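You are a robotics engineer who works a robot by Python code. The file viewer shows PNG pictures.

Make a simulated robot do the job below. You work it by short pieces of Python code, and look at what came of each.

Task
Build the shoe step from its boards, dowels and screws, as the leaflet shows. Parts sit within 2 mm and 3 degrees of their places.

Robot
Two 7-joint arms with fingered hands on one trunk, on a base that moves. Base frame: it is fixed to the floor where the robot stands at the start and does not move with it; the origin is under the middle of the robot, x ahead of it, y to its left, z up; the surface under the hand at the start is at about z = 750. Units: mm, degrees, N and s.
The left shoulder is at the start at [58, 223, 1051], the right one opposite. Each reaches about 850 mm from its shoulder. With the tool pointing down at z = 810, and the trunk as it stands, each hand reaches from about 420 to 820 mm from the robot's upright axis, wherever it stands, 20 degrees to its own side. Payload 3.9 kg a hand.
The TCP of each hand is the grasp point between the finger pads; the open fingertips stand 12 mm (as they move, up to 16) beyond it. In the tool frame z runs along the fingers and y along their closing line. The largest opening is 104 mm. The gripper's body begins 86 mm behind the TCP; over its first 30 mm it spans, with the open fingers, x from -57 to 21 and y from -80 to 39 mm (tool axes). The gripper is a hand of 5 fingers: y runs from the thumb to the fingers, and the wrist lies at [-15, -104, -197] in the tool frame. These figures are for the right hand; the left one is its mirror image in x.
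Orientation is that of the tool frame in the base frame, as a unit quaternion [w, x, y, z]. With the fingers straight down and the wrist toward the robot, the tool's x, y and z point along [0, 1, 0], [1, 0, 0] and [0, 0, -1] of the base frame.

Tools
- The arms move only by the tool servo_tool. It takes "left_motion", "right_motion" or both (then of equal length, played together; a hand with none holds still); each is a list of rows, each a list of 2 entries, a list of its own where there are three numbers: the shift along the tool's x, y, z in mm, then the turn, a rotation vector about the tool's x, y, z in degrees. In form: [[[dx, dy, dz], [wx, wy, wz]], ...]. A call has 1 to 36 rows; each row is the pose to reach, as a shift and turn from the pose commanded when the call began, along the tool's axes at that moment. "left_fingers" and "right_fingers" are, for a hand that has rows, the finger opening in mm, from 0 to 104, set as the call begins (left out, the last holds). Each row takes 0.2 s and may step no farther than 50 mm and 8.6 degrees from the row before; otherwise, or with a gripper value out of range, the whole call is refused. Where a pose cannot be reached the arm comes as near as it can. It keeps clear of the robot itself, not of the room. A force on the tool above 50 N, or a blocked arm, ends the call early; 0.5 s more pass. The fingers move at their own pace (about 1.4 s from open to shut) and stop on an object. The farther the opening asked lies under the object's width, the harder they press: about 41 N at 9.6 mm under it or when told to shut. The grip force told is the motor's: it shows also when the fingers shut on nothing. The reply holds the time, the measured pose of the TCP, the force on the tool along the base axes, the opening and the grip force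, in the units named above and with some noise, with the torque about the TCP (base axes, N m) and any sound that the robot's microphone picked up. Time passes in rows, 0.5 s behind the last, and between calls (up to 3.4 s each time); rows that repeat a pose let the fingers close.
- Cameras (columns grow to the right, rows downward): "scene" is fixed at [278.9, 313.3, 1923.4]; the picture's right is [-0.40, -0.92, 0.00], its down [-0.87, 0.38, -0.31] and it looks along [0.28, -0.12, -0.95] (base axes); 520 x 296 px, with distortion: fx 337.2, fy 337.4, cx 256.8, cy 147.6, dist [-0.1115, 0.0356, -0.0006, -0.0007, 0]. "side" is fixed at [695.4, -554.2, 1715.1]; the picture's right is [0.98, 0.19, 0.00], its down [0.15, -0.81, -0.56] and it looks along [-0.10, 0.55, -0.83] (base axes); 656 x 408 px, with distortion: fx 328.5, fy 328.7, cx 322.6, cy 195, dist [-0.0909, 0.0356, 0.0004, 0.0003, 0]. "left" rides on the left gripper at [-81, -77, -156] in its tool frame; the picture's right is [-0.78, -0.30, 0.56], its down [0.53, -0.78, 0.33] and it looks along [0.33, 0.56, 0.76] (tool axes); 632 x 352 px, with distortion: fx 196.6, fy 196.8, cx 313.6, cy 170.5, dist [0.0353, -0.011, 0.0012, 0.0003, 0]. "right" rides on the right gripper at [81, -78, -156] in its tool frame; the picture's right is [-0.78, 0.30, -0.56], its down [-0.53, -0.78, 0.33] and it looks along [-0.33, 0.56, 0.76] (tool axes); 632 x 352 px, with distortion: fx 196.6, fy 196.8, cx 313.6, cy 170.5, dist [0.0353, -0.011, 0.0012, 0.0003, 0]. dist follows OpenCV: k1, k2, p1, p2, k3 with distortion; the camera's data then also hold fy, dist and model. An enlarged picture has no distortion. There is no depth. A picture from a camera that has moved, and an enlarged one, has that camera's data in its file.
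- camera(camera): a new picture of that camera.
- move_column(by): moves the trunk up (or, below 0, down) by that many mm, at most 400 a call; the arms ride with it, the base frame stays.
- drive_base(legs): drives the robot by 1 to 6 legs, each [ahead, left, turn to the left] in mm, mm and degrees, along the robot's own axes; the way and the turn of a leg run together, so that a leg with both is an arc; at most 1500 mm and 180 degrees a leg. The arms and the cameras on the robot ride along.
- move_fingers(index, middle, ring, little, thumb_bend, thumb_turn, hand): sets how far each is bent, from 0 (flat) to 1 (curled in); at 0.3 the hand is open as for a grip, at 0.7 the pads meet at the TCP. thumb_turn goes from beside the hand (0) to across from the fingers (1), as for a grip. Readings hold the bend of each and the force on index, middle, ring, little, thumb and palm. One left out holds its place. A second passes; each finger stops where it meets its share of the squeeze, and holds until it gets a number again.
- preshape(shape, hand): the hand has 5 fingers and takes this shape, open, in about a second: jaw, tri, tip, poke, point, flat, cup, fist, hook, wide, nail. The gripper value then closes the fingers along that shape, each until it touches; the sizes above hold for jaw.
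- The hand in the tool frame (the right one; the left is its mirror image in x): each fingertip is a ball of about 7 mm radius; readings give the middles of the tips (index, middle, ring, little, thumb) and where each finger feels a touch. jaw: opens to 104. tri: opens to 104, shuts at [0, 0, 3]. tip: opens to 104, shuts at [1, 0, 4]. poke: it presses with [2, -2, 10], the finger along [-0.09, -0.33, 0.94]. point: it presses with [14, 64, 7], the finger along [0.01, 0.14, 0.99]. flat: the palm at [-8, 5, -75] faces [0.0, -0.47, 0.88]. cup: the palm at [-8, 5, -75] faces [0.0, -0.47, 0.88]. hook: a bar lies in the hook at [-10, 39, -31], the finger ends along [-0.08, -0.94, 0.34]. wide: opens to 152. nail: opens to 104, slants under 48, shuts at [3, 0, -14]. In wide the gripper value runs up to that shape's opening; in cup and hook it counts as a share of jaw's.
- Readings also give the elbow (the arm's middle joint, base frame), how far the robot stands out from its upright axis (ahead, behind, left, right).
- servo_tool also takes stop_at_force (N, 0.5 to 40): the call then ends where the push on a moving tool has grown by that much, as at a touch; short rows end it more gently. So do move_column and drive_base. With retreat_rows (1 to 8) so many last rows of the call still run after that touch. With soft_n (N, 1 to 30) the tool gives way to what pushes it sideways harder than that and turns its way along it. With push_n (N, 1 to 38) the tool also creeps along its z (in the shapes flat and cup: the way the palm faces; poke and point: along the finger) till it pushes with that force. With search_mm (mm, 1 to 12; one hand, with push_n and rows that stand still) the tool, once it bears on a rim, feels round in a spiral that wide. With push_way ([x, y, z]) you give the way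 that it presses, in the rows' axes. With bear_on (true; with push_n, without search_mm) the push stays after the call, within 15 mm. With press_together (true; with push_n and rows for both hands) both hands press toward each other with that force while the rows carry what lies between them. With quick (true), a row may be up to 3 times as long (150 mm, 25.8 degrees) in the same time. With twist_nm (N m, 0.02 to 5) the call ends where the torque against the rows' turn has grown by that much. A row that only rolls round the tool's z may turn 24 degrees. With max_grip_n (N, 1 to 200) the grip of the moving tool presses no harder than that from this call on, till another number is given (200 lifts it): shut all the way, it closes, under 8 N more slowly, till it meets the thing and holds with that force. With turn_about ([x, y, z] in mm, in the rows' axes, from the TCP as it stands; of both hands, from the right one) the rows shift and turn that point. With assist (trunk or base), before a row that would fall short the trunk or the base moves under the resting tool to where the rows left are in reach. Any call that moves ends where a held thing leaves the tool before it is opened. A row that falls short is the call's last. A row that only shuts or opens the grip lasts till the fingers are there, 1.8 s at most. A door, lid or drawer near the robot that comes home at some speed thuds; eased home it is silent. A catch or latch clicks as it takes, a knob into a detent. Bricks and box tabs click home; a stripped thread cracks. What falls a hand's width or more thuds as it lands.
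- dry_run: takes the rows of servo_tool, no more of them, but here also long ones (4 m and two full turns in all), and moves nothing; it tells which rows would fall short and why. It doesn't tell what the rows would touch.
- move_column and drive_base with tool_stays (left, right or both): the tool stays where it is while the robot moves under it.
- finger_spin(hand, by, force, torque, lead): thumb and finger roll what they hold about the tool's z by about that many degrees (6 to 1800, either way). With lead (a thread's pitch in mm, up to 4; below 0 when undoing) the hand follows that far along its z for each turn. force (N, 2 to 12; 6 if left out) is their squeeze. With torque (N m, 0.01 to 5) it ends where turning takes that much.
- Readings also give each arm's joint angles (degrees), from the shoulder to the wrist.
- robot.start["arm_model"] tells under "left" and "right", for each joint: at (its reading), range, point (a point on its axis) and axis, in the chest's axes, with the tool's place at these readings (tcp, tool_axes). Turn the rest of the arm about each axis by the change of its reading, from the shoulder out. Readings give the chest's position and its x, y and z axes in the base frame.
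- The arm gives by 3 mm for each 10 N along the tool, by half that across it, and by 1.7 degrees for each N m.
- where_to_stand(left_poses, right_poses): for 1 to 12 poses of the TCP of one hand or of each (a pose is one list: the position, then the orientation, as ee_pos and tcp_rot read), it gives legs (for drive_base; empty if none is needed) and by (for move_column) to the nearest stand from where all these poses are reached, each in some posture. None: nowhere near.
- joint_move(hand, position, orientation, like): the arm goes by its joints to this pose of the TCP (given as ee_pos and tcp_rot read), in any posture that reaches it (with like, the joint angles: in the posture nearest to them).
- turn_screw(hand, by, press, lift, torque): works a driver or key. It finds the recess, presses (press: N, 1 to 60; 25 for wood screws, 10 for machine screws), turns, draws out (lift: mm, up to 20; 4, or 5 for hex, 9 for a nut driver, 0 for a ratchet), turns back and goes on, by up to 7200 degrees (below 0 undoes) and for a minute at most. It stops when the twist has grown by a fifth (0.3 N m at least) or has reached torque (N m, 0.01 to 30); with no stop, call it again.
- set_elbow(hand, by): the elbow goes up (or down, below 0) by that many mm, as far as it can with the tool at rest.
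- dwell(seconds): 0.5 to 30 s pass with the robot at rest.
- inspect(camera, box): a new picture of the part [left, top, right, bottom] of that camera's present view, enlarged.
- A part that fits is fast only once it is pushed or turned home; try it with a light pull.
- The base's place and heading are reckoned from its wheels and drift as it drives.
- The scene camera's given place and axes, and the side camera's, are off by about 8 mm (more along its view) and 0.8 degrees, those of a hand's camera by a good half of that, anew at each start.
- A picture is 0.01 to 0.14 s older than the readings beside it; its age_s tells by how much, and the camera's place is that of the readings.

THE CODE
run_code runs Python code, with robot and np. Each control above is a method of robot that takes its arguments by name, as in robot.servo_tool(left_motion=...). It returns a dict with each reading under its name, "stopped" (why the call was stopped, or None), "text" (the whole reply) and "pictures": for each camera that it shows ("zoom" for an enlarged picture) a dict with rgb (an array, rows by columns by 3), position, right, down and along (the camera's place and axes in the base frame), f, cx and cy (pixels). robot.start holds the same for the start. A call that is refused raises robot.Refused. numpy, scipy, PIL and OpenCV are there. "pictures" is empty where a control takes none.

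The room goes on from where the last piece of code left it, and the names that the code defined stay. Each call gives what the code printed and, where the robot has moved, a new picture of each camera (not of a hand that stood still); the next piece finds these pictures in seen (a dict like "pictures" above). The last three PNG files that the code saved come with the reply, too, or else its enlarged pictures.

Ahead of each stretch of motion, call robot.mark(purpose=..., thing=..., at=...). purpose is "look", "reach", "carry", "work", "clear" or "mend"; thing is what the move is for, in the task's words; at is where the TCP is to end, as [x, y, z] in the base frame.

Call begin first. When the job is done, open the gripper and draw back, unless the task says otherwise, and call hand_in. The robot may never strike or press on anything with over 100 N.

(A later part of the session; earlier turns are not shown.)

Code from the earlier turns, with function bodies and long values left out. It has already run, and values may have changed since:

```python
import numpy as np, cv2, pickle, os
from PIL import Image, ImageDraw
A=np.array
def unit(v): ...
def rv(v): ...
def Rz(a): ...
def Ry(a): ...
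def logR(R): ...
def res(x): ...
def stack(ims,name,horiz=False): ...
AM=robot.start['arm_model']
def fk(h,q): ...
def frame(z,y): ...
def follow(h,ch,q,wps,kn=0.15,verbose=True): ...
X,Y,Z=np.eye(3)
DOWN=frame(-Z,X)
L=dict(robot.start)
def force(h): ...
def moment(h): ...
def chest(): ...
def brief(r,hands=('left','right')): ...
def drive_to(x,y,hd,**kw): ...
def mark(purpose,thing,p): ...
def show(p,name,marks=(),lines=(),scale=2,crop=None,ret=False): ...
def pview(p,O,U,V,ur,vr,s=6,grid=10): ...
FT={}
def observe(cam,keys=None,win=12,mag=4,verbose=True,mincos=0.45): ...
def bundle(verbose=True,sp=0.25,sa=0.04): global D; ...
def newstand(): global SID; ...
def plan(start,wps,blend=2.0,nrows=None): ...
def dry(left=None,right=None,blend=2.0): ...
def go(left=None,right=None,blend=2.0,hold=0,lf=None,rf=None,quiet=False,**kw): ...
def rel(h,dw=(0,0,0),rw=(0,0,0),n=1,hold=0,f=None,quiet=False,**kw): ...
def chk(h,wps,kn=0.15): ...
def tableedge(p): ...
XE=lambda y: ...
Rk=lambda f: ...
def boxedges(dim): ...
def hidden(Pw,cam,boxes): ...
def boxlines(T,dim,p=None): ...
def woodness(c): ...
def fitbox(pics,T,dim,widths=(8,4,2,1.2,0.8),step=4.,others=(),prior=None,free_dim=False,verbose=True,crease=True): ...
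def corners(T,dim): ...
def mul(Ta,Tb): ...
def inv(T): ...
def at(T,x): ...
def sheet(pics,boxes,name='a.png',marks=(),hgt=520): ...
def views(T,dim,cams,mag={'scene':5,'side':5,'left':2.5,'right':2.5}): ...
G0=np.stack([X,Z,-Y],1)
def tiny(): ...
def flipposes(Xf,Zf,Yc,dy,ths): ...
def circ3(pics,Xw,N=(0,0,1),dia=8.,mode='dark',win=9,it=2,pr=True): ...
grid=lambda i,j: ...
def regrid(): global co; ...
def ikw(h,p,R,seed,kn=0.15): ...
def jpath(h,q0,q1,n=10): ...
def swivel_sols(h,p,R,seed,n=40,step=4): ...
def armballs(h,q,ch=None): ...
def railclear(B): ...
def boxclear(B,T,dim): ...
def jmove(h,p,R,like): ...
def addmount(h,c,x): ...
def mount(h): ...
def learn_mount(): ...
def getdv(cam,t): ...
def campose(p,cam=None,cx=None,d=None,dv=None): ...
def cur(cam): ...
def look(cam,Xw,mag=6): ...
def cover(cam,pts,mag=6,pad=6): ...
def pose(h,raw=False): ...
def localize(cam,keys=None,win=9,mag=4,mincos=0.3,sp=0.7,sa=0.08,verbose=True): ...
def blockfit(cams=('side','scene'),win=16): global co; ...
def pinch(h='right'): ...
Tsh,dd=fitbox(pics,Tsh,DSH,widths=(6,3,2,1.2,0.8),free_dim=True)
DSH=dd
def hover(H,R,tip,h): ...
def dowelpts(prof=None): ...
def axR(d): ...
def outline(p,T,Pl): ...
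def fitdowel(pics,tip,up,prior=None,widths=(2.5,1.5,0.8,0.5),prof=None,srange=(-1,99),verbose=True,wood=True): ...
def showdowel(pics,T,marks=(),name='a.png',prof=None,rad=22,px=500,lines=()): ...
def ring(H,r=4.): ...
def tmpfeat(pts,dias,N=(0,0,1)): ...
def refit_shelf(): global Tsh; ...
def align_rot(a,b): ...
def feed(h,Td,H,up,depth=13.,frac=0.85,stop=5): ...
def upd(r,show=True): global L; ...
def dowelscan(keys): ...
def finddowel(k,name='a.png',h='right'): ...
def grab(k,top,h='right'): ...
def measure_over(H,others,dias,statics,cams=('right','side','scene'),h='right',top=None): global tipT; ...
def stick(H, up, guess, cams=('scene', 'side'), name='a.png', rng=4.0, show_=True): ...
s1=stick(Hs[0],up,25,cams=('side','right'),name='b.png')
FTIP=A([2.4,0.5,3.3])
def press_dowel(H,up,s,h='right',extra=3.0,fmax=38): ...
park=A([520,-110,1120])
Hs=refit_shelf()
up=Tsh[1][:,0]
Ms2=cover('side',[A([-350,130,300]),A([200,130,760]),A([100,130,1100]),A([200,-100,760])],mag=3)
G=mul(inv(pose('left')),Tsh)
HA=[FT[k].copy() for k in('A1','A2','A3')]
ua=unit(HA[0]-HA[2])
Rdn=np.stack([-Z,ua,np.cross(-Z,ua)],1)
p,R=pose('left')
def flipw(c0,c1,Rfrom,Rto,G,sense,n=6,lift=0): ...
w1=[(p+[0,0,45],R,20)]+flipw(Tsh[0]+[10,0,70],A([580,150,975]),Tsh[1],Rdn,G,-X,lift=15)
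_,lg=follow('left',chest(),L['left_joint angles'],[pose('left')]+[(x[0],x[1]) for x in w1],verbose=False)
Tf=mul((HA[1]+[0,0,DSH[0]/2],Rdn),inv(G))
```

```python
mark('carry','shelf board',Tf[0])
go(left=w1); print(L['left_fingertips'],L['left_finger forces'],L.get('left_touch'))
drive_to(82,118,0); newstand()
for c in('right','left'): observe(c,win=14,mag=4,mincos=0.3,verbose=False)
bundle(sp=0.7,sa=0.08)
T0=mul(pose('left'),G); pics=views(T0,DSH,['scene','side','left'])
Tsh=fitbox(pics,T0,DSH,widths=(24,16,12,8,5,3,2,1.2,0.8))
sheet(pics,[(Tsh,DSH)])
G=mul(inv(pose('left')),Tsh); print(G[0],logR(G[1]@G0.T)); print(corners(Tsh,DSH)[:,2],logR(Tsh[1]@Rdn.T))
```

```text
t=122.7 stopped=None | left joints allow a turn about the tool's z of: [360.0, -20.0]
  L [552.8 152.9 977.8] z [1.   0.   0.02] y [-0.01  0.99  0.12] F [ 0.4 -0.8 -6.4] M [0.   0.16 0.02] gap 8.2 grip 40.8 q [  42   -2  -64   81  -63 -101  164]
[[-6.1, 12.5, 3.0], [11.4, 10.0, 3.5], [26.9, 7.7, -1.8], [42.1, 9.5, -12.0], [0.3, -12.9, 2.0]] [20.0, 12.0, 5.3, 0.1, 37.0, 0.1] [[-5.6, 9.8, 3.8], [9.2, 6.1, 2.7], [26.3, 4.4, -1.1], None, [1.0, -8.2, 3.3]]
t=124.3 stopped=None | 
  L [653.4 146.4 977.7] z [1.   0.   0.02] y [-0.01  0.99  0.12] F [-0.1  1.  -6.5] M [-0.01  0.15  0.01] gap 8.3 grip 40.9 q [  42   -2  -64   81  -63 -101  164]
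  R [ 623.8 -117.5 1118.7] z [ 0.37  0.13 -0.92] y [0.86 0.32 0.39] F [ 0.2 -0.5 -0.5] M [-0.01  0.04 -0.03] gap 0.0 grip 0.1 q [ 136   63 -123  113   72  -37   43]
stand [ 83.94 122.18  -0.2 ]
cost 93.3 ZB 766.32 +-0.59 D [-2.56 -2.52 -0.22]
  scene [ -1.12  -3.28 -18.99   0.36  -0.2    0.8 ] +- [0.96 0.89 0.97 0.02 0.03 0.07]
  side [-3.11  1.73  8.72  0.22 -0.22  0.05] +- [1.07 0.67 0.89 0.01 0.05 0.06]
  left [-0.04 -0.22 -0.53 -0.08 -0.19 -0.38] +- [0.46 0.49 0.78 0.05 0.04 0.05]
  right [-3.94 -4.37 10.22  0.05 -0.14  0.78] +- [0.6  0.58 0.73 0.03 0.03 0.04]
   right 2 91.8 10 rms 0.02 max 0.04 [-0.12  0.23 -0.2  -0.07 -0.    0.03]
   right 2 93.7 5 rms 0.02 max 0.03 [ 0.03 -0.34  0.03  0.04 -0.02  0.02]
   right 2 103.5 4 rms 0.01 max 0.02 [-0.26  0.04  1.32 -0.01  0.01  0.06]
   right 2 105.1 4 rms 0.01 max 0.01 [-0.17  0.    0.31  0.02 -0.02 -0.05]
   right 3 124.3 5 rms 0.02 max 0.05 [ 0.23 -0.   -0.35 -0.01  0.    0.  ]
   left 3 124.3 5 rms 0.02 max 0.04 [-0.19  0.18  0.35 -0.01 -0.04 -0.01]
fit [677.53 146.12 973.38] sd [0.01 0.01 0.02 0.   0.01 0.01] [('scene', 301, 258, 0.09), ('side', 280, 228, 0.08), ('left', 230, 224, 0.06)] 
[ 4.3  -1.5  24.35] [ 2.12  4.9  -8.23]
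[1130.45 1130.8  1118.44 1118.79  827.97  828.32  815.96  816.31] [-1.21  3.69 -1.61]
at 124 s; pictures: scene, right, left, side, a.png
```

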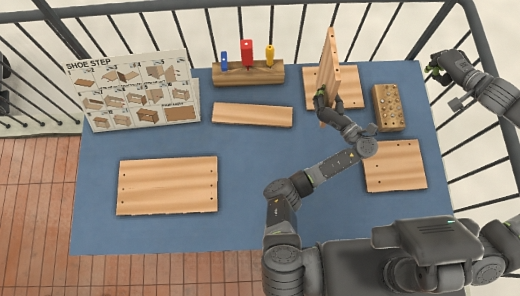

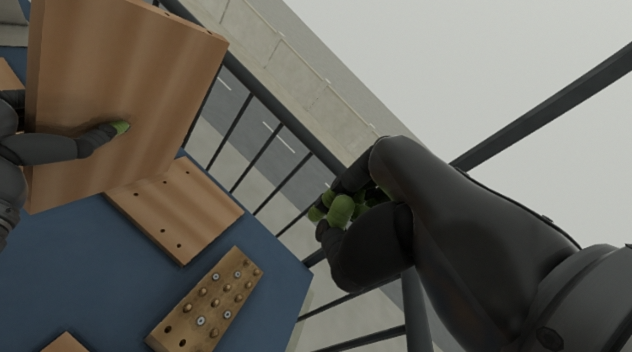

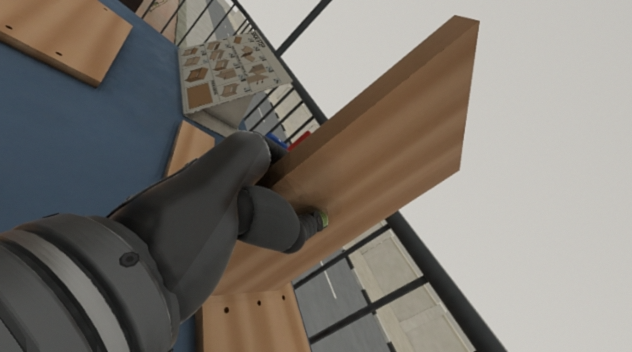

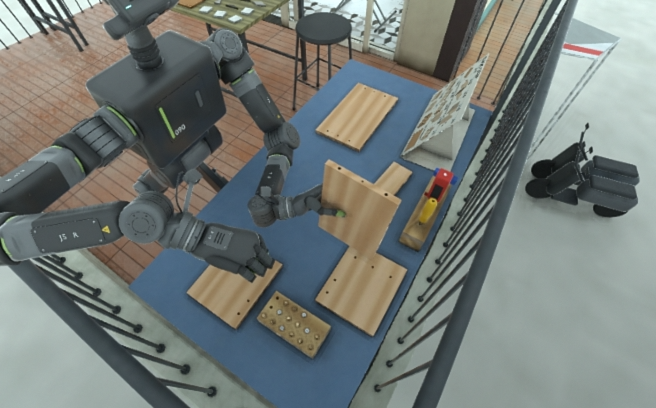

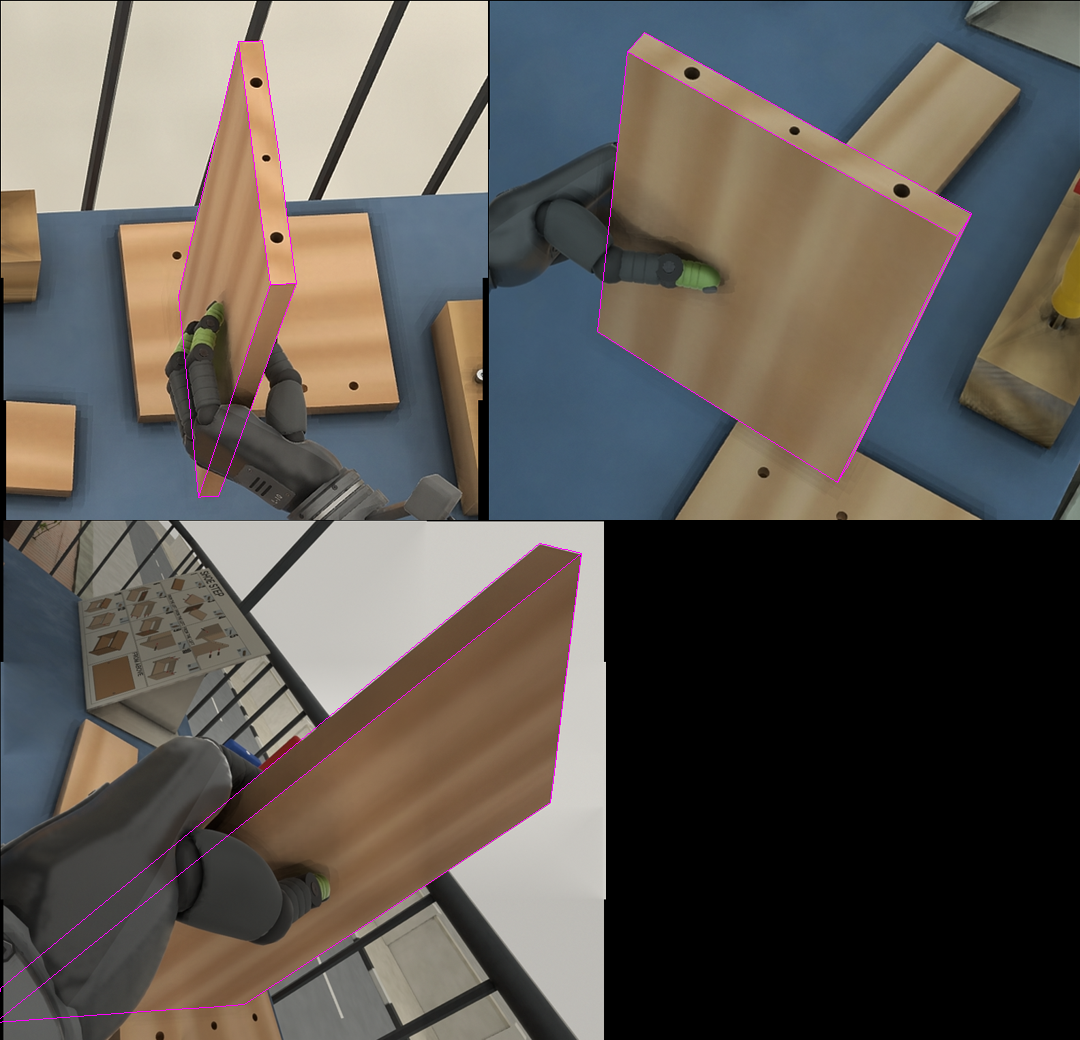

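```python
HA=[FT[k].copy() for k in('A1','A2','A3')]; ua=HA[0]-HA[2]; ua[2]=0; ua=unit(ua); Rdn=np.stack([-Z,ua,np.cross(-Z,ua)],1)
Thome=(HA[1]+[0,0,DSH[0]/2],Rdn)
def handfor(T,dz=0): return mul((T[0]+[0,0,dz],T[1]),inv(G))
w=[handfor(Thome,40),handfor(Thome,17)+(10,)]
r=dry(left=w)
def shelf_state(Tg,cams=('scene','side'),widths=(8,5,3,2,1.2,0.8)):
    global Tsh,G
    pics=views(Tg,DSH,cams); Tsh=fitbox(pics,Tg,DSH,widths=widths)
    G=mul(inv(pose('left')),Tsh); tf=at(Tsh,[DSH[0]/2+10.7,60,0]); tn=at(Tsh,[DSH[0]/2+9,-60,0])
    print('G',G[0].round(1),logR(G[1]@G0.T).round(2),'rot err',logR(Tsh[1]@Rdn.T).round(2),'far tip-hole',(tf-HA[0]).round(2),'near tip-hole',(tn-HA[2]).round(2)); return pics
if 'fall short' not in r['text']:
    go(left=w,hold=1)
    pics=shelf_state(mul(pose('left'),G),('scene','side'))
    zs=[look(c,H,6) for H in(HA[0],HA[2]) for c in('side','right')]
    sheet(pics+zs,[(Tsh,DSH)],marks=[at(Tsh,[DSH[0]/2+10.7,60,0]),at(Tsh,[DSH[0]/2+9,-60,0])],hgt=420)
```

```text
rows 7 left hand would fall short: row 3, 4, 5, 6, 7 (row 3: joint 7 at its end (1 is at the shoulder); short by 6.0 mm and 0.0 degrees; another posture of the arm reaches the last pose; with assist the robot looks for a place from which the rows are in reach)
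left fingertips at the last pose, as now bent (base frame): [[752.0, -129.0, 945.0], [754.0, -130.0, 928.0], [752.0, -128.0, 912.0], [744.0, -121.0, 895.0], [744.0, -152.0, 935.0]]
at 124 s; pictures: scene, side
```

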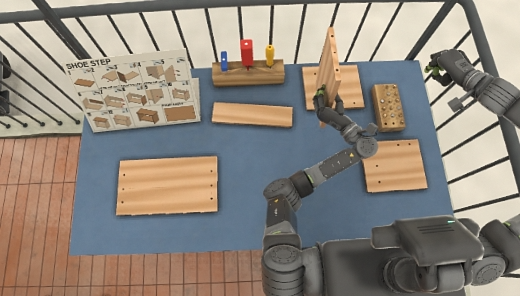

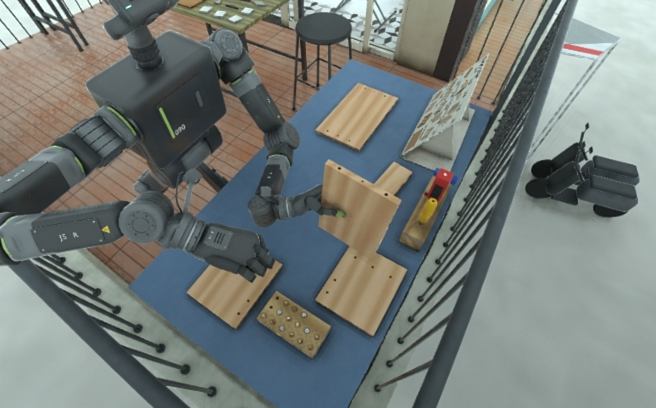

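```python
rg=A(AM['left']['range']); marg=lambda h,q:min((q-A(AM[h]['range'])[:,0]).min(),(A(AM[h]['range'])[:,1]-q).min())
def chestm(st,dz):
    Rb=Rz(st[2]); return A([st[0],st[1],0])+Rb@A([19.6-0.33*dz,0,1058.8+dz]),Rb@Ry(9.6-0.066*dz)
def bestpose(h,ch,p,R,seed,n=25,step=5):
    global chest
    c0=chest; chest=lambda:ch
    try: so=swivel_sols(h,p,R,seed,n,step)
    finally: chest=c0
    if not so: return -1,None
    q=max(so,key=lambda q:marg(h,q)); return marg(h,q),q
Th=handfor(Thome,0); Th2=handfor(Thome,25)
for st,dz in (((84,122,0),100),((84,122,0),0),((84,122,0),-60),((84,40,0),100),((60,122,-15),100),((110,122,0),100),((60,100,-20),30),((84,60,0),30)):
    ch=chestm(st,dz); m,q=bestpose('left',ch,*Th,L['left_joint angles']); m2,q2=bestpose('left',ch,*Th2,L['left_joint angles'])
    print(st,dz,round(m),round(m2),None if q is None else (q.round(),(ch[0]+ch[1]@fk('left',q)[2][3]).round()))
```

```text
(84, 122, 0) 100 -1 -1 None
(84, 122, 0) 0 8 11 (array([ 49., -15., -46.,  66., -79., -86., 163.]), array([354., 249., 821.]))
(84, 122, 0) -60 15 14 (array([  65.,   -7.,  -60.,   77.,  -61., -100.,  157.]), array([420., 288., 795.]))
(84, 40, 0) 100 -1 -1 None
(60, 122, -15) 100 -1 -1 None
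(110, 122, 0) 100 -1 -1 None
(60, 100, -20) 30 12 16 (array([ 34.,  -3., -19.,  82., -89., -77., 160.]), array([328., 215., 800.]))
(84, 60, 0) 30 7 11 (array([ 38., -14., -31.,  71., -90., -72., 165.]), array([307., 195., 820.]))
at 124 s; pictures: none, as the robot has not moved
```

```python
# right hand in the shelf's frame (a = down, b = far, c = a x b)
def topgrip(pitch=28,depth=42,roll=7):
    Rl=Rdn.T@frame(Ry(-pitch)@(-Z),Y)@Rz(-roll); return A([-DSH[0]/2+depth,-2,0]),Rl
GR=topgrip(); Tg=mul(Tsh,GR); print(Tg[0],Tg[1].round(2), 'left G for comparison',logR(G[1]@G0.T))
print('finger heights off the face (should be alike)',[((A(t)@GR[1].T)[2]).round(1) for t in ([6,12.5,3],[-11,10.5,3.5],[-27,8.5,-1],[-42,9,-12],[0,-12.7,2])])
pre=(Tg[0]-Tg[1][:,2]*62,Tg[1])
Tst=(A([530,125,Thome[0][2]]),Rz(-90)@Rdn)
wr=[(pre[0]+[0,-40,15],pre[1]),pre,Tg,mul((Thome[0]+[0,0,20],Rdn),GR),mul(Thome,GR),mul((A([660,130,Thome[0][2]+12]),Rz(-40)@Rdn),GR),mul(Tst,GR)]
chk('right',wr); dry(right=wr)
p,R=pose('left'); Rnear=frame(-Y,X)
wl=[(p-R[:,2]*95,R),(A([500,250,950]),Rz(-50)@R),(A([525,290,870]),Rnear),(A([528,173,850]),Rnear)]
chk('left',wl); dry(left=wl)
```

```text
[ 682.62  148.4  1082.84] [[-0.91 -0.08  0.41]
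 [-0.11  0.99 -0.03]
 [-0.41 -0.07 -0.91]] left G for comparison [ 2.12  4.9  -8.23]
finger heights off the face (should be alike) [np.float64(-11.7), np.float64(-11.8), np.float64(-11.8), np.float64(-14.1), np.float64(12.6)]
   0 err 0.0 marg 31 [104.  66. -84. 113.  69. -51.  36.] elbow [ 254. -396. 1188.] wrist [ 465. -190. 1260.]
   1 err 0.0 marg 33 [103.  19. -70.  70.  98. -76. -50.] elbow [ 417. -192. 1219.] wrist [ 598.   14. 1348.]
   2 err 0.0 marg 37 [102.  14. -71.  68.  96. -74. -48.] elbow [ 425. -164. 1214.] wrist [ 598.   54. 1333.]
   3 err 0.0 marg 36 [ 96.  13. -71.  65.  93. -70. -52.] elbow [ 430. -160. 1180.] wrist [ 624.   52. 1276.]
   4 err 0.0 marg 25 [ 93.   2. -66.  35.  93. -68. -78.] elbow [ 435.  -99. 1168.] wrist [ 700.   32. 1235.]
   5 err 0.0 marg 26 [ 91.   3. -66.  36.  92. -67. -78.] elbow [ 435. -103. 1155.] wrist [ 700.   32. 1215.]
   6 err 0.0 marg 31 [ 94.  16. -79.  87.  59. -73.   7.] elbow [ 427. -177. 1167.] wrist [ 541.   97. 1227.]
   7 err 0.0 marg 18 [ 116.    3. -103.   98.   75.  -97.   76.] elbow [ 410. -100. 1283.] wrist [ 428.  195. 1215.]
rows 30 every row is in reach
right fingertips at the last pose, as now bent (base frame): [[542.0, -69.0, 1024.0], [544.0, -55.0, 1074.0], [539.0, -65.0, 1088.0], [536.0, -72.0, 1100.0], [547.0, -45.0, 1061.0]]
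   0 err 0.1 marg 13 [ 30. -10. -47.  81. -81. -86. 159.] elbow [264. 269. 878.] wrist [457.  45. 945.]
   1 err 0.1 marg 13 [ 16.  -8. -52.  97. -89. -90. 153.] elbow [195. 279. 847.] wrist [362.  45. 943.]
   2 err 0.1 marg 14 [-17.  21. -14. 130. -39. -15. 137.] elbow [ 23. 456. 861.] wrist [295. 335. 918.]
   3 err 0.0 marg 17 [ 23.  59. -55.  94.  13.  32. 128.] elbow [182. 615. 992.] wrist [420. 487. 855.]
   4 err 0.0 marg 48 [ 27.  46. -61.  96.  23.  19. 111.] elbow [216. 564. 942.] wrist [424. 370. 835.]
rows 20 every row is in reach
left fingertips at the last pose, as now bent (base frame): [[567.0, -33.0, 856.0], [565.0, -32.0, 839.0], [566.0, -28.0, 823.0], [571.0, -18.0, 807.0], [544.0, -23.0, 850.0]]
at 124 s; pictures: scene, side
```

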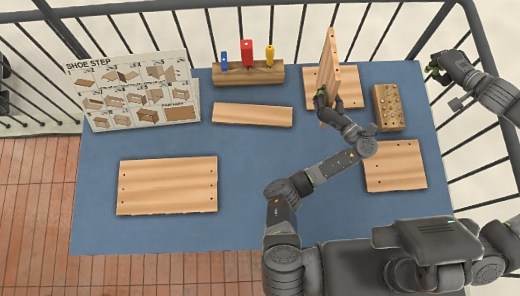

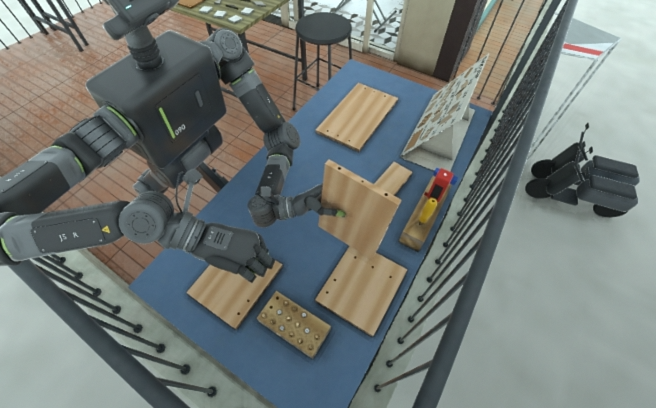

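```python
mark('reach','shelf board',Tg[0])
upd(robot.preshape(shape='jaw',hand='right'),False)
pre=(Tg[0]-Tg[1][:,2]*78,Tg[1])
go(right=[(pre[0]+[0,-110,25],pre[1]),(pre[0]+[0,-20,20],pre[1]),(Tg[0]-Tg[1][:,2]*55,Tg[1],20)],rf=46,hold=1)
print(L['right_fingertips'])
localize('right',mincos=0.25)
pics=views(Tsh,DSH,['scene','side']); Tsh=fitbox(pics,Tsh,DSH,widths=(5,3,2,1.2,0.8)); Tg=mul(Tsh,GR); p,R=pose('right'); print('to go, tool frame',R.T@(Tg[0]-p),logR(Tg[1]@R.T))
pr=views(Tsh,DSH,['right']); sheet(pics+pr,[(Tsh,DSH)],marks=at((p,R),L['right_fingertips']))
```

```text
t=130.5 stopped=None | right joints allow a turn about the tool's z of: [40.0, -50.0]
  R [ 659.3  150.4 1134.6] z [ 0.41 -0.03 -0.91] y [-0.09  0.99 -0.07] F [ 0.4 -0.4  0.5] M [ 0.02  0.03 -0.01] gap 44.2 grip 0.1 q [ 118   15 -101   68  123  -57  -54]
[[5.9, 29.5, 3.4], [-10.2, 29.8, 4.5], [-27.2, 30.7, -0.3], [-41.8, 32.1, -12.4], [0.6, -31.0, 3.6]]
  loc right ['A1', 'A2', 'A3', 'A4', 'A5', 'T4'] dv [-0.66 -0.83  0.18  0.02 -0.01 -0.06] rms 0.03 max 0.05
fit [677.75 147.46 971.85] sd [0.02 0.02 0.03 0.01 0.01 0.01] [('scene', 230, 186, 0.11), ('side', 259, 225, 0.07)] 
to go, tool frame [-4.82 -1.15 60.45] [0.83 2.64 0.8 ]
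at 130 s; pictures: scene, right, side, a.png
```

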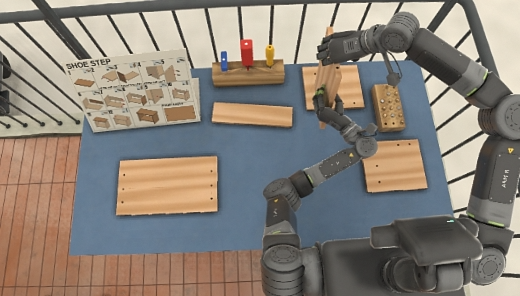

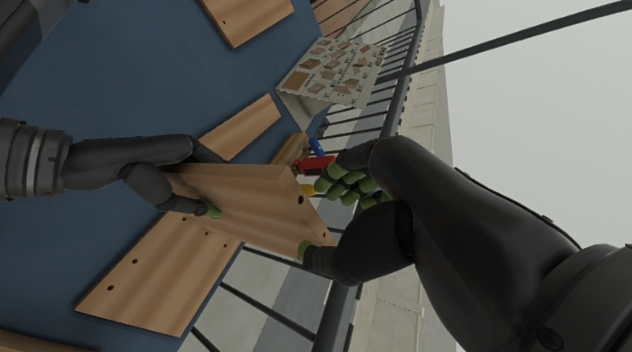

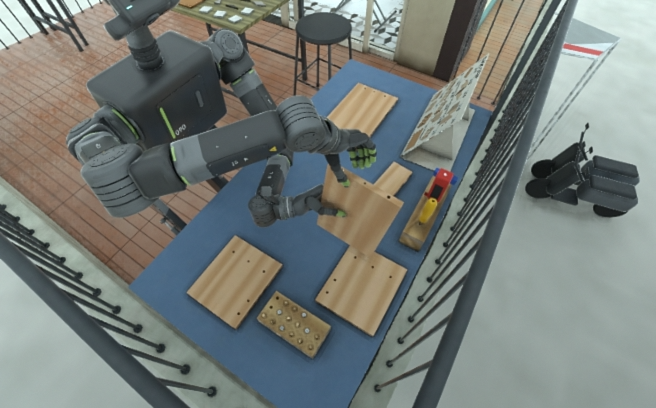

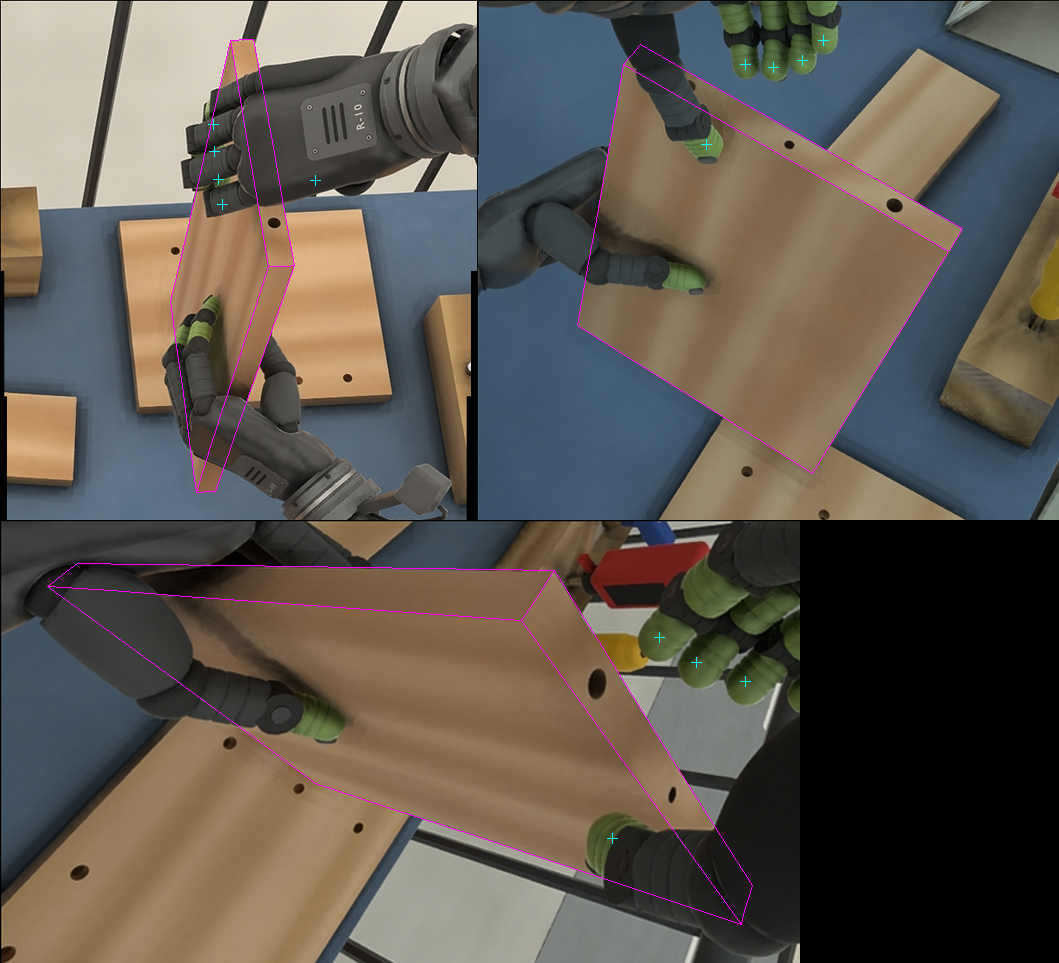

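```python
go(right=[(Tg[0],Tg[1],20)],blend=1.5,quiet=True)
rel('right',f=0,max_grip_n=200); print(L['right_fingertips'],L['right_finger forces'],force('left'))
if L['right_grasp_force']>30 and L['right_finger forces'][4]>20:
    p,R=pose('left',True)
    Rnear=frame(-Y,X); wait=A([500,330,900])
    mark('clear','shelf board',wait)
    wl=[(p-R[:,2]*2,R,1),(p-R[:,2]*100,R,30),(A([500,250,950]),Rz(-50)@R),(wait,Rnear)]
    go(left=wl,lf=46,blend=1.5)
    pics=views(Tsh,DSH,['scene','side','right']); Tsh=fitbox(pics,Tsh,DSH,widths=(16,10,5,3,2,1.2,0.8)); sheet(pics,[(Tsh,DSH)])
    GR2=mul(inv(Tsh),pose('right')); print(GR2[0],logR(GR2[1]@GR[1].T),logR(Tsh[1]@Rdn.T),force('right'),moment('right'),L['right_finger forces'])
```

```text
t=133.9 stopped=None | right joints allow a turn about the tool's z of: [40.0, -30.0]
  R [ 688.4  148.2 1081.2] z [ 0.37 -0.01 -0.93] y [-0.1   0.99 -0.06] F [ 0.  -0.3 -0.3] M [-0.02  0.02  0.12] gap 8.6 grip 40.8 q [ 110   13 -100   60  124  -57  -62]
[[4.6, 14.0, 3.5], [-10.5, 11.9, 4.9], [-26.9, 10.0, 1.9], [-43.4, 8.4, -12.4], [2.3, -9.8, 2.8]] [21.5, 11.8, 5.9, 0.0, 39.2, 0.0] [-0.64 -0.57 -6.  ]
t=139.9 stopped=None | left joints allow a turn about the tool's z of: [110.0, -20.0]
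  L [499.  327.7 899.3] z [ 0.   -1.    0.01] y [1. 0. 0.] F [ 0.5 -0.5 -0.6] M [0.04 0.   0.01] gap 45.8 grip 0.2 q [ -4  50 -12 100 -32  38 166]
fit [682.45 147.5  968.1 ] sd [0.02 0.01 0.03 0.01 0.01 0.01] [('scene', 289, 260, 0.08), ('side', 242, 118, 0.31), ('right', 324, 280, 0.07)] 
[-111.25   -2.1     0.39] [-5.21  0.06 -1.75] [-1.01  4.28 -6.05] [-0.47 -0.72 -1.7 ] [-0.01  0.01 -0.01] [21.7, 11.5, 6.4, 0.1, 39.5, 0.0]
at 140 s; pictures: scene, right, left, side, a.png
```

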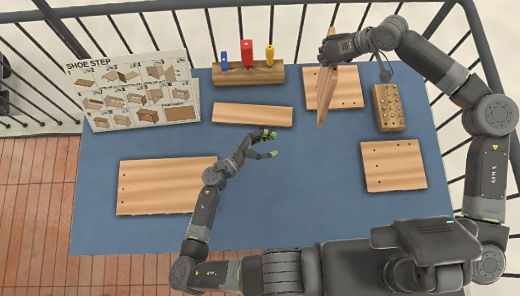

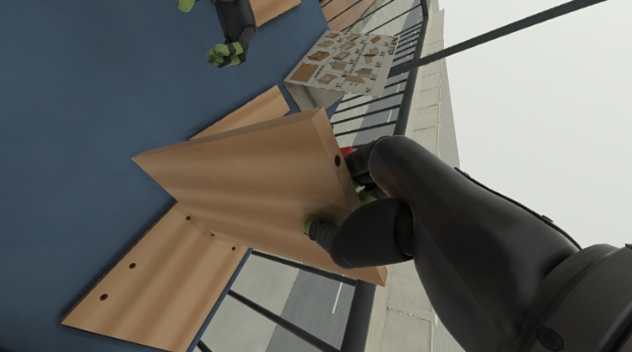

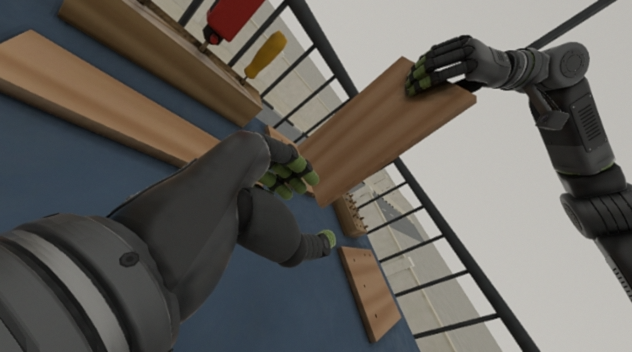

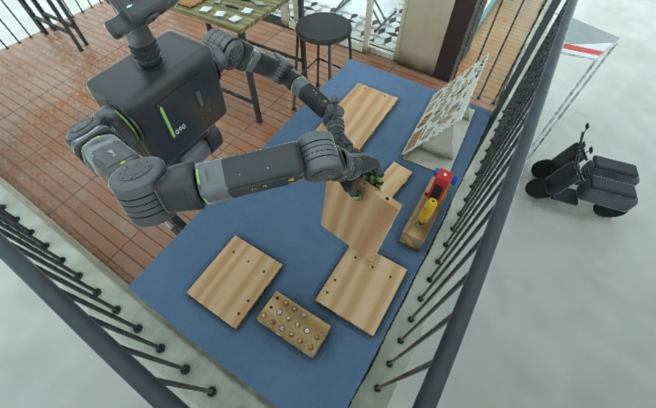

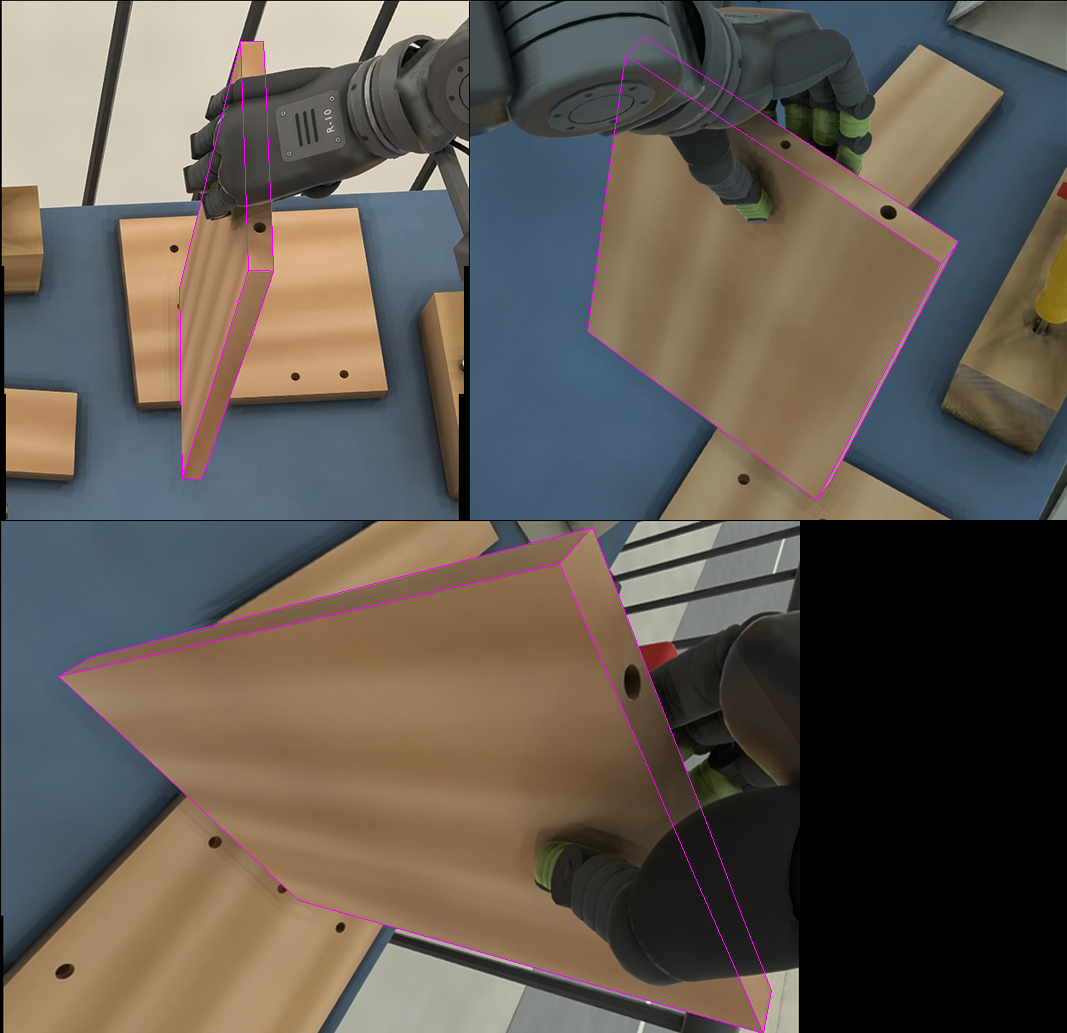

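```python
GR=GR2
def shelf_state(Tg,cams=('scene','side'),widths=(8,5,3,2,1.2,0.8)):
    global Tsh,GR
    pics=views(Tg,DSH,cams); Tsh=fitbox(pics,Tg,DSH,widths=widths)
    GR=mul(inv(Tsh),pose('right')); tf=at(Tsh,[DSH[0]/2+10.7,60,0]); tn=at(Tsh,[DSH[0]/2+9,-60,0])
    print('grip',GR[0].round(1),'rot err',logR(Tsh[1]@Rdn.T).round(2),'far tip-hole',(tf-HA[0]).round(2),'near tip-hole',(tn-HA[2]).round(2)); return pics
hf=lambda dz:mul((Thome[0]+[0,0,dz],Rdn),GR)
w=[hf(42),hf(17)+(10,)]
r=dry(right=w)
if 'fall short' not in r['text']:
    mark('carry','shelf board',hf(0)[0])
    go(right=w,hold=1)
    localize('right',keys=['A4','A5','B1','B2','B3','B4','B5','T4','T5','T6','K','E'],mincos=0.25)
    pics=shelf_state(mul(pose('right'),inv(GR)),('scene','side'))
    zs=[look(c,H,6) for c in('side','left') for H in(HA[0],HA[2])]
    sheet(pics+zs,[(Tsh,DSH)],marks=[at(Tsh,[DSH[0]/2+10.7,60,0]),at(Tsh,[DSH[0]/2+9,-60,0])],hgt=420)
```

```text
rows 7 every row is in reach
right fingertips at the last pose, as now bent (base frame): [[765.0, -135.0, 1040.0], [780.0, -140.0, 1048.0], [793.0, -144.0, 1059.0], [802.0, -145.0, 1077.0], [765.0, -161.0, 1046.0]]
t=142.3 stopped=None | right joints allow a turn about the tool's z of: [40.0, 0.0]
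  R [ 766.5  133.8 1046.3] z [ 0.44  0.04 -0.9 ] y [-0.2   0.98 -0.05] F [-0.5 -0.1 -1.1] M [ 0.   -0.01 -0.03] gap 7.5 grip 41.2 q [100  -1 -91  22 125 -69 -92]
  loc right ['A4', 'A5', 'K', 'E'] dv [ 0.95  0.35 -0.42 -0.05  0.06  0.01] rms 0.02 max 0.04
fit [768.79 133.39 936.23] sd [0.02 0.01 0.04 0.01 0.01 0.01] [('scene', 309, 274, 0.08), ('side', 224, 160, 0.2)] 
grip [-111.3   -2.9    0.4] rot err [-0.38  0.59  1.3 ] far tip-hole [-2.98 -0.6   7.  ] near tip-hole [-2.84 -3.3   9.96]
at 142 s; pictures: scene, right, side, a.png
```

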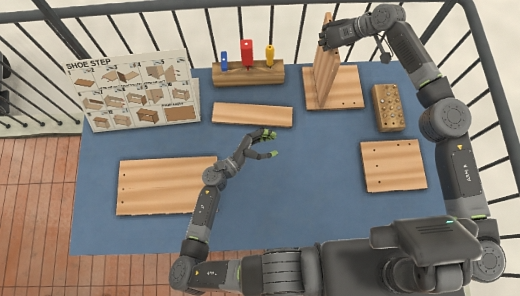

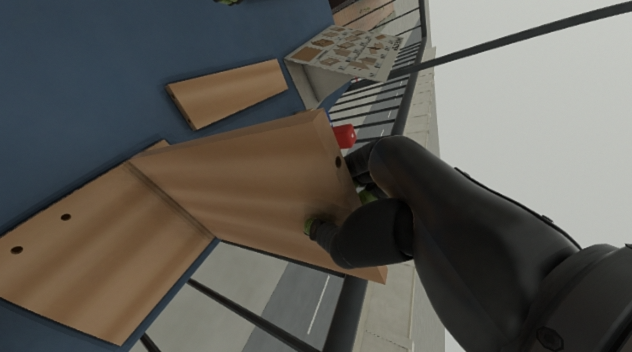

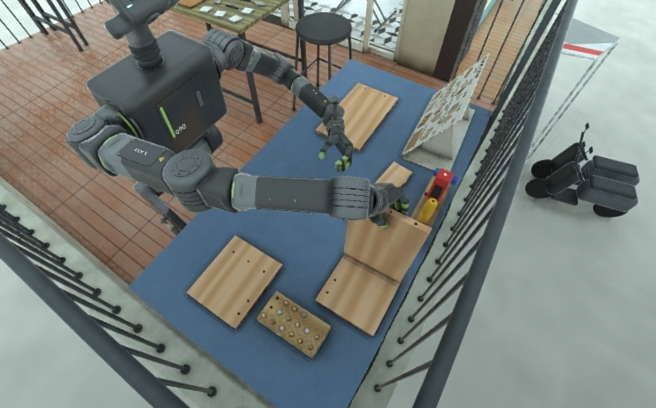

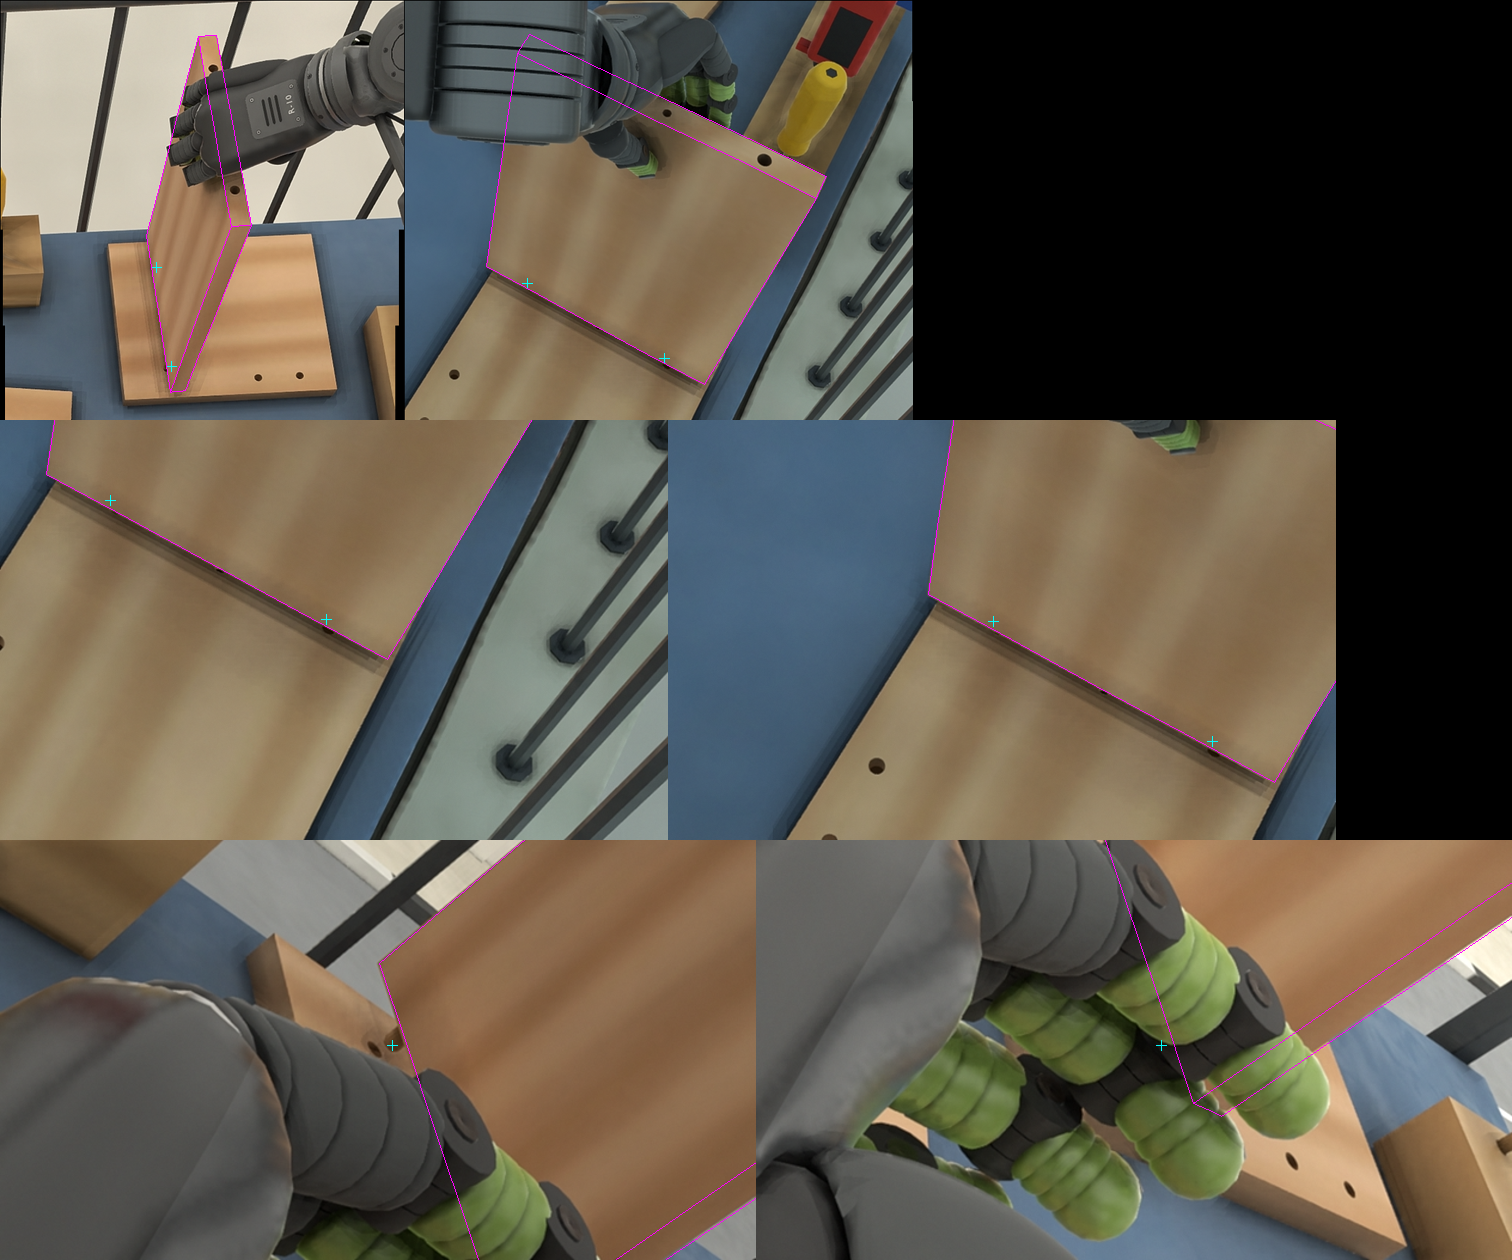

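```python
w=[hf(12.5)+(4,1.5)]
r=dry(right=w)
go(right=w,hold=2)
pics=shelf_state(mul(pose('right'),inv(GR)),('scene','side'),widths=(4,2,1.2,0.8))
zs=[look(c,H,6) for c,H in(('left',HA[0]),('right',HA[1]))]
sheet(pics+zs,[(Tsh,DSH)],marks=[at(Tsh,[DSH[0]/2+10.7,60,0]),at(Tsh,[DSH[0]/2+9,-60,0])],hgt=420)
```

```text
rows 4 every row is in reach
right fingertips at the last pose, as now bent (base frame): [[766.0, -135.0, 1035.0], [780.0, -140.0, 1042.0], [793.0, -145.0, 1054.0], [802.0, -146.0, 1072.0], [765.0, -160.0, 1040.0]]
t=143.5 stopped=None | right joints allow a turn about the tool's z of: [40.0, 0.0]
  R [ 768.2  133.5 1041.3] z [ 0.44  0.04 -0.9 ] y [-0.18  0.98 -0.04] F [ 1.  -0.7 -1.6] M [-0.    0.04  0.01] gap 7.4 grip 40.8 q [100   1 -91  27 124 -65 -89]
fit [769.66 133.57 931.15] sd [0.02 0.01 0.04 0.01 0.01 0.01] [('scene', 313, 278, 0.1), ('side', 223, 178, 0.07)] 
grip [-110.2   -2.2    0. ] rot err [0.01 0.39 1.04] far tip-hole [-1.54  0.43  2.13] near tip-hole [-1.42 -1.76  4.65]
at 144 s; pictures: scene, right, side, a.png
```

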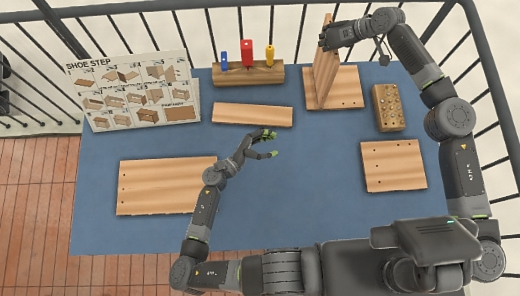

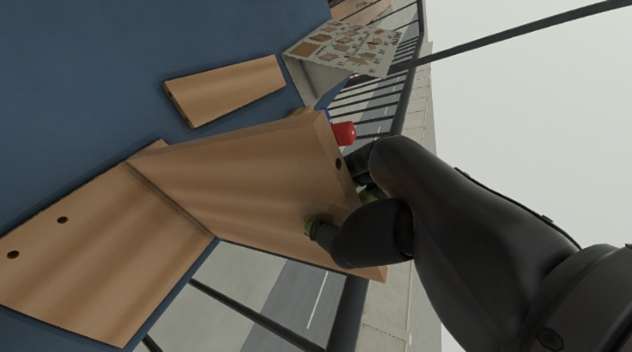

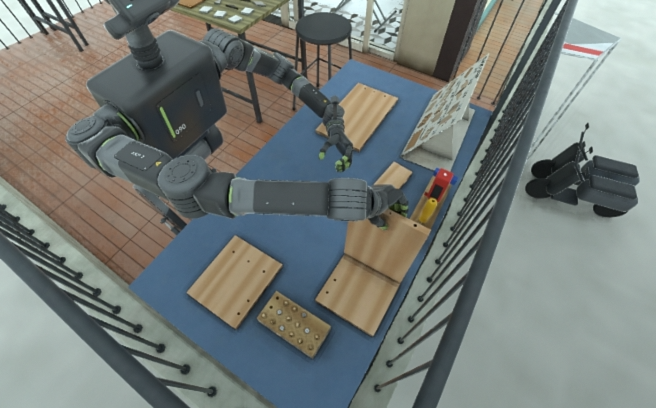

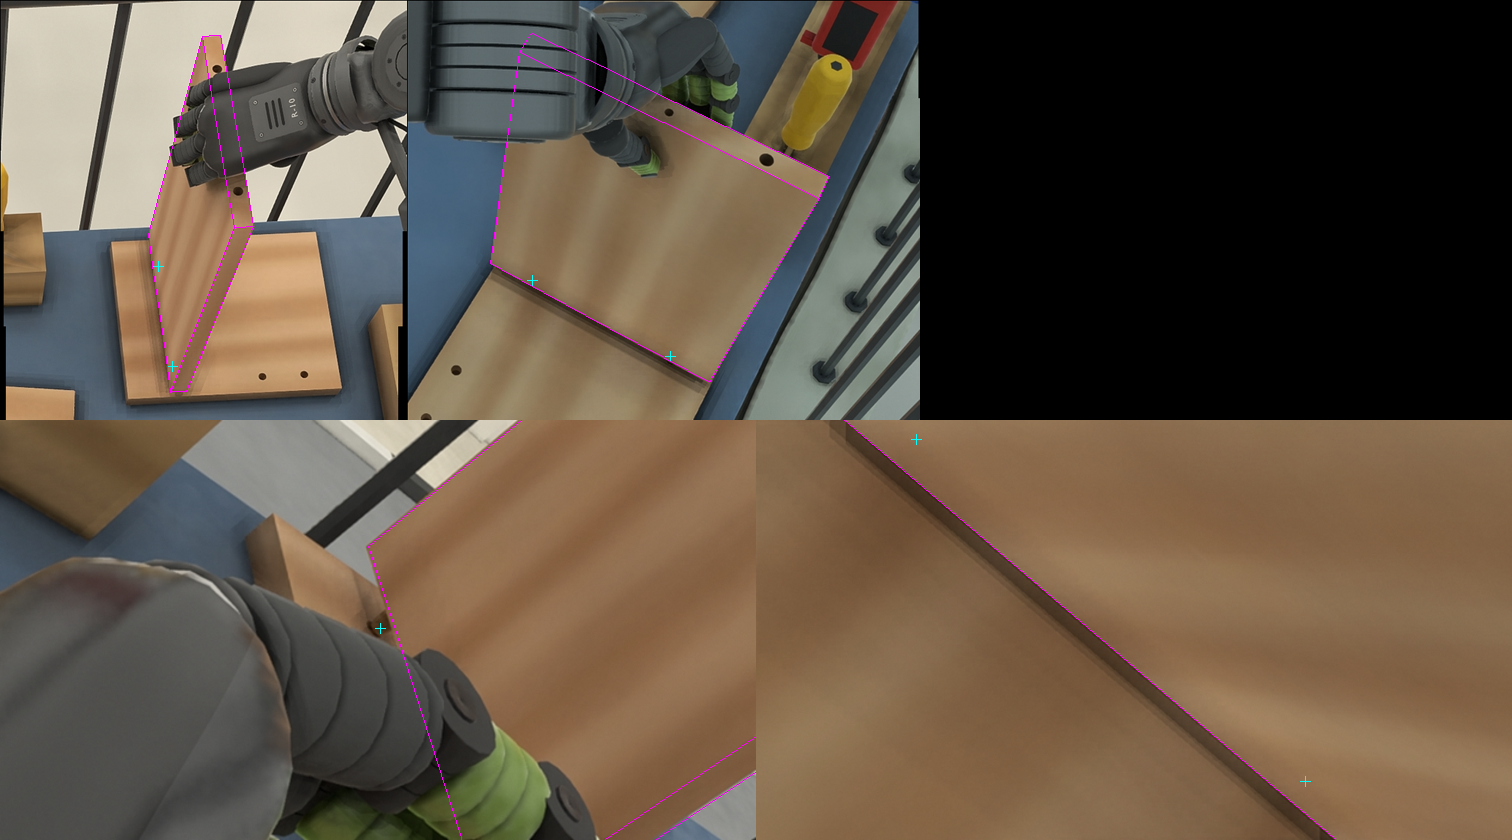

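```python
import inspect as _i
import os
pics=shelf_state(mul(pose('right'),inv(GR)),widths=(3,2,1.2,0.8))
brief(L)
zs=[look(c,HA[i]+[0,0,8],6) for c in ('scene','side','left') for i in (0,2)]
ims=[]
for z,i in zip(zs,(0,2)*3):
    if z is None: continue
    t,R=campose(z); r=int(30*z['f']/((HA[i]-t)@R[:,2]))
    tp=at(Tsh,[DSH[0]/2+(10.7 if i==0 else 9),60 if i==0 else -60,0])
    ims.append(show(z,None,marks=[tp],lines=[ring(HA[i])],crop=(HA[i]+[0,0,5],r),scale=200/r))
stack(ims,'a.png',True)
Image.fromarray(robot.camera(camera='side')['pictures']['side']['rgb']).resize((1312,816)).save('b.png')
Image.fromarray(robot.camera(camera='scene')['pictures']['scene']['rgb']).resize((1300,740)).save('c.png')
```

```text
fit [769.66 133.55 931.14] sd [0.02 0.01 0.04 0.01 0.01 0.01] [('scene', 311, 279, 0.07), ('side', 222, 172, 0.08)] 
grip [-110.2   -2.2   -0. ] rot err [0.02 0.39 1.03] far tip-hole [-1.53  0.41  2.12] near tip-hole [-1.42 -1.75  4.65]
t=143.5 stopped=None | right joints allow a turn about the tool's z of: [40.0, 0.0]
  L [499.2 327.8 899.3] z [ 0.   -1.    0.01] y [1. 0. 0.] F [ 0.9 -0.1  0. ] M [ 0.01 -0.02  0.  ] gap 45.8 grip 0.0 q [ -4  50 -12 100 -32  38 166]
  R [ 768.2  133.5 1041.3] z [ 0.44  0.04 -0.9 ] y [-0.18  0.98 -0.04] F [ 1.  -0.7 -1.6] M [-0.    0.04  0.01] gap 7.4 grip 40.8 q [100   1 -91  27 124 -65 -89]
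at 144 s; pictures: b.png, c.png
```

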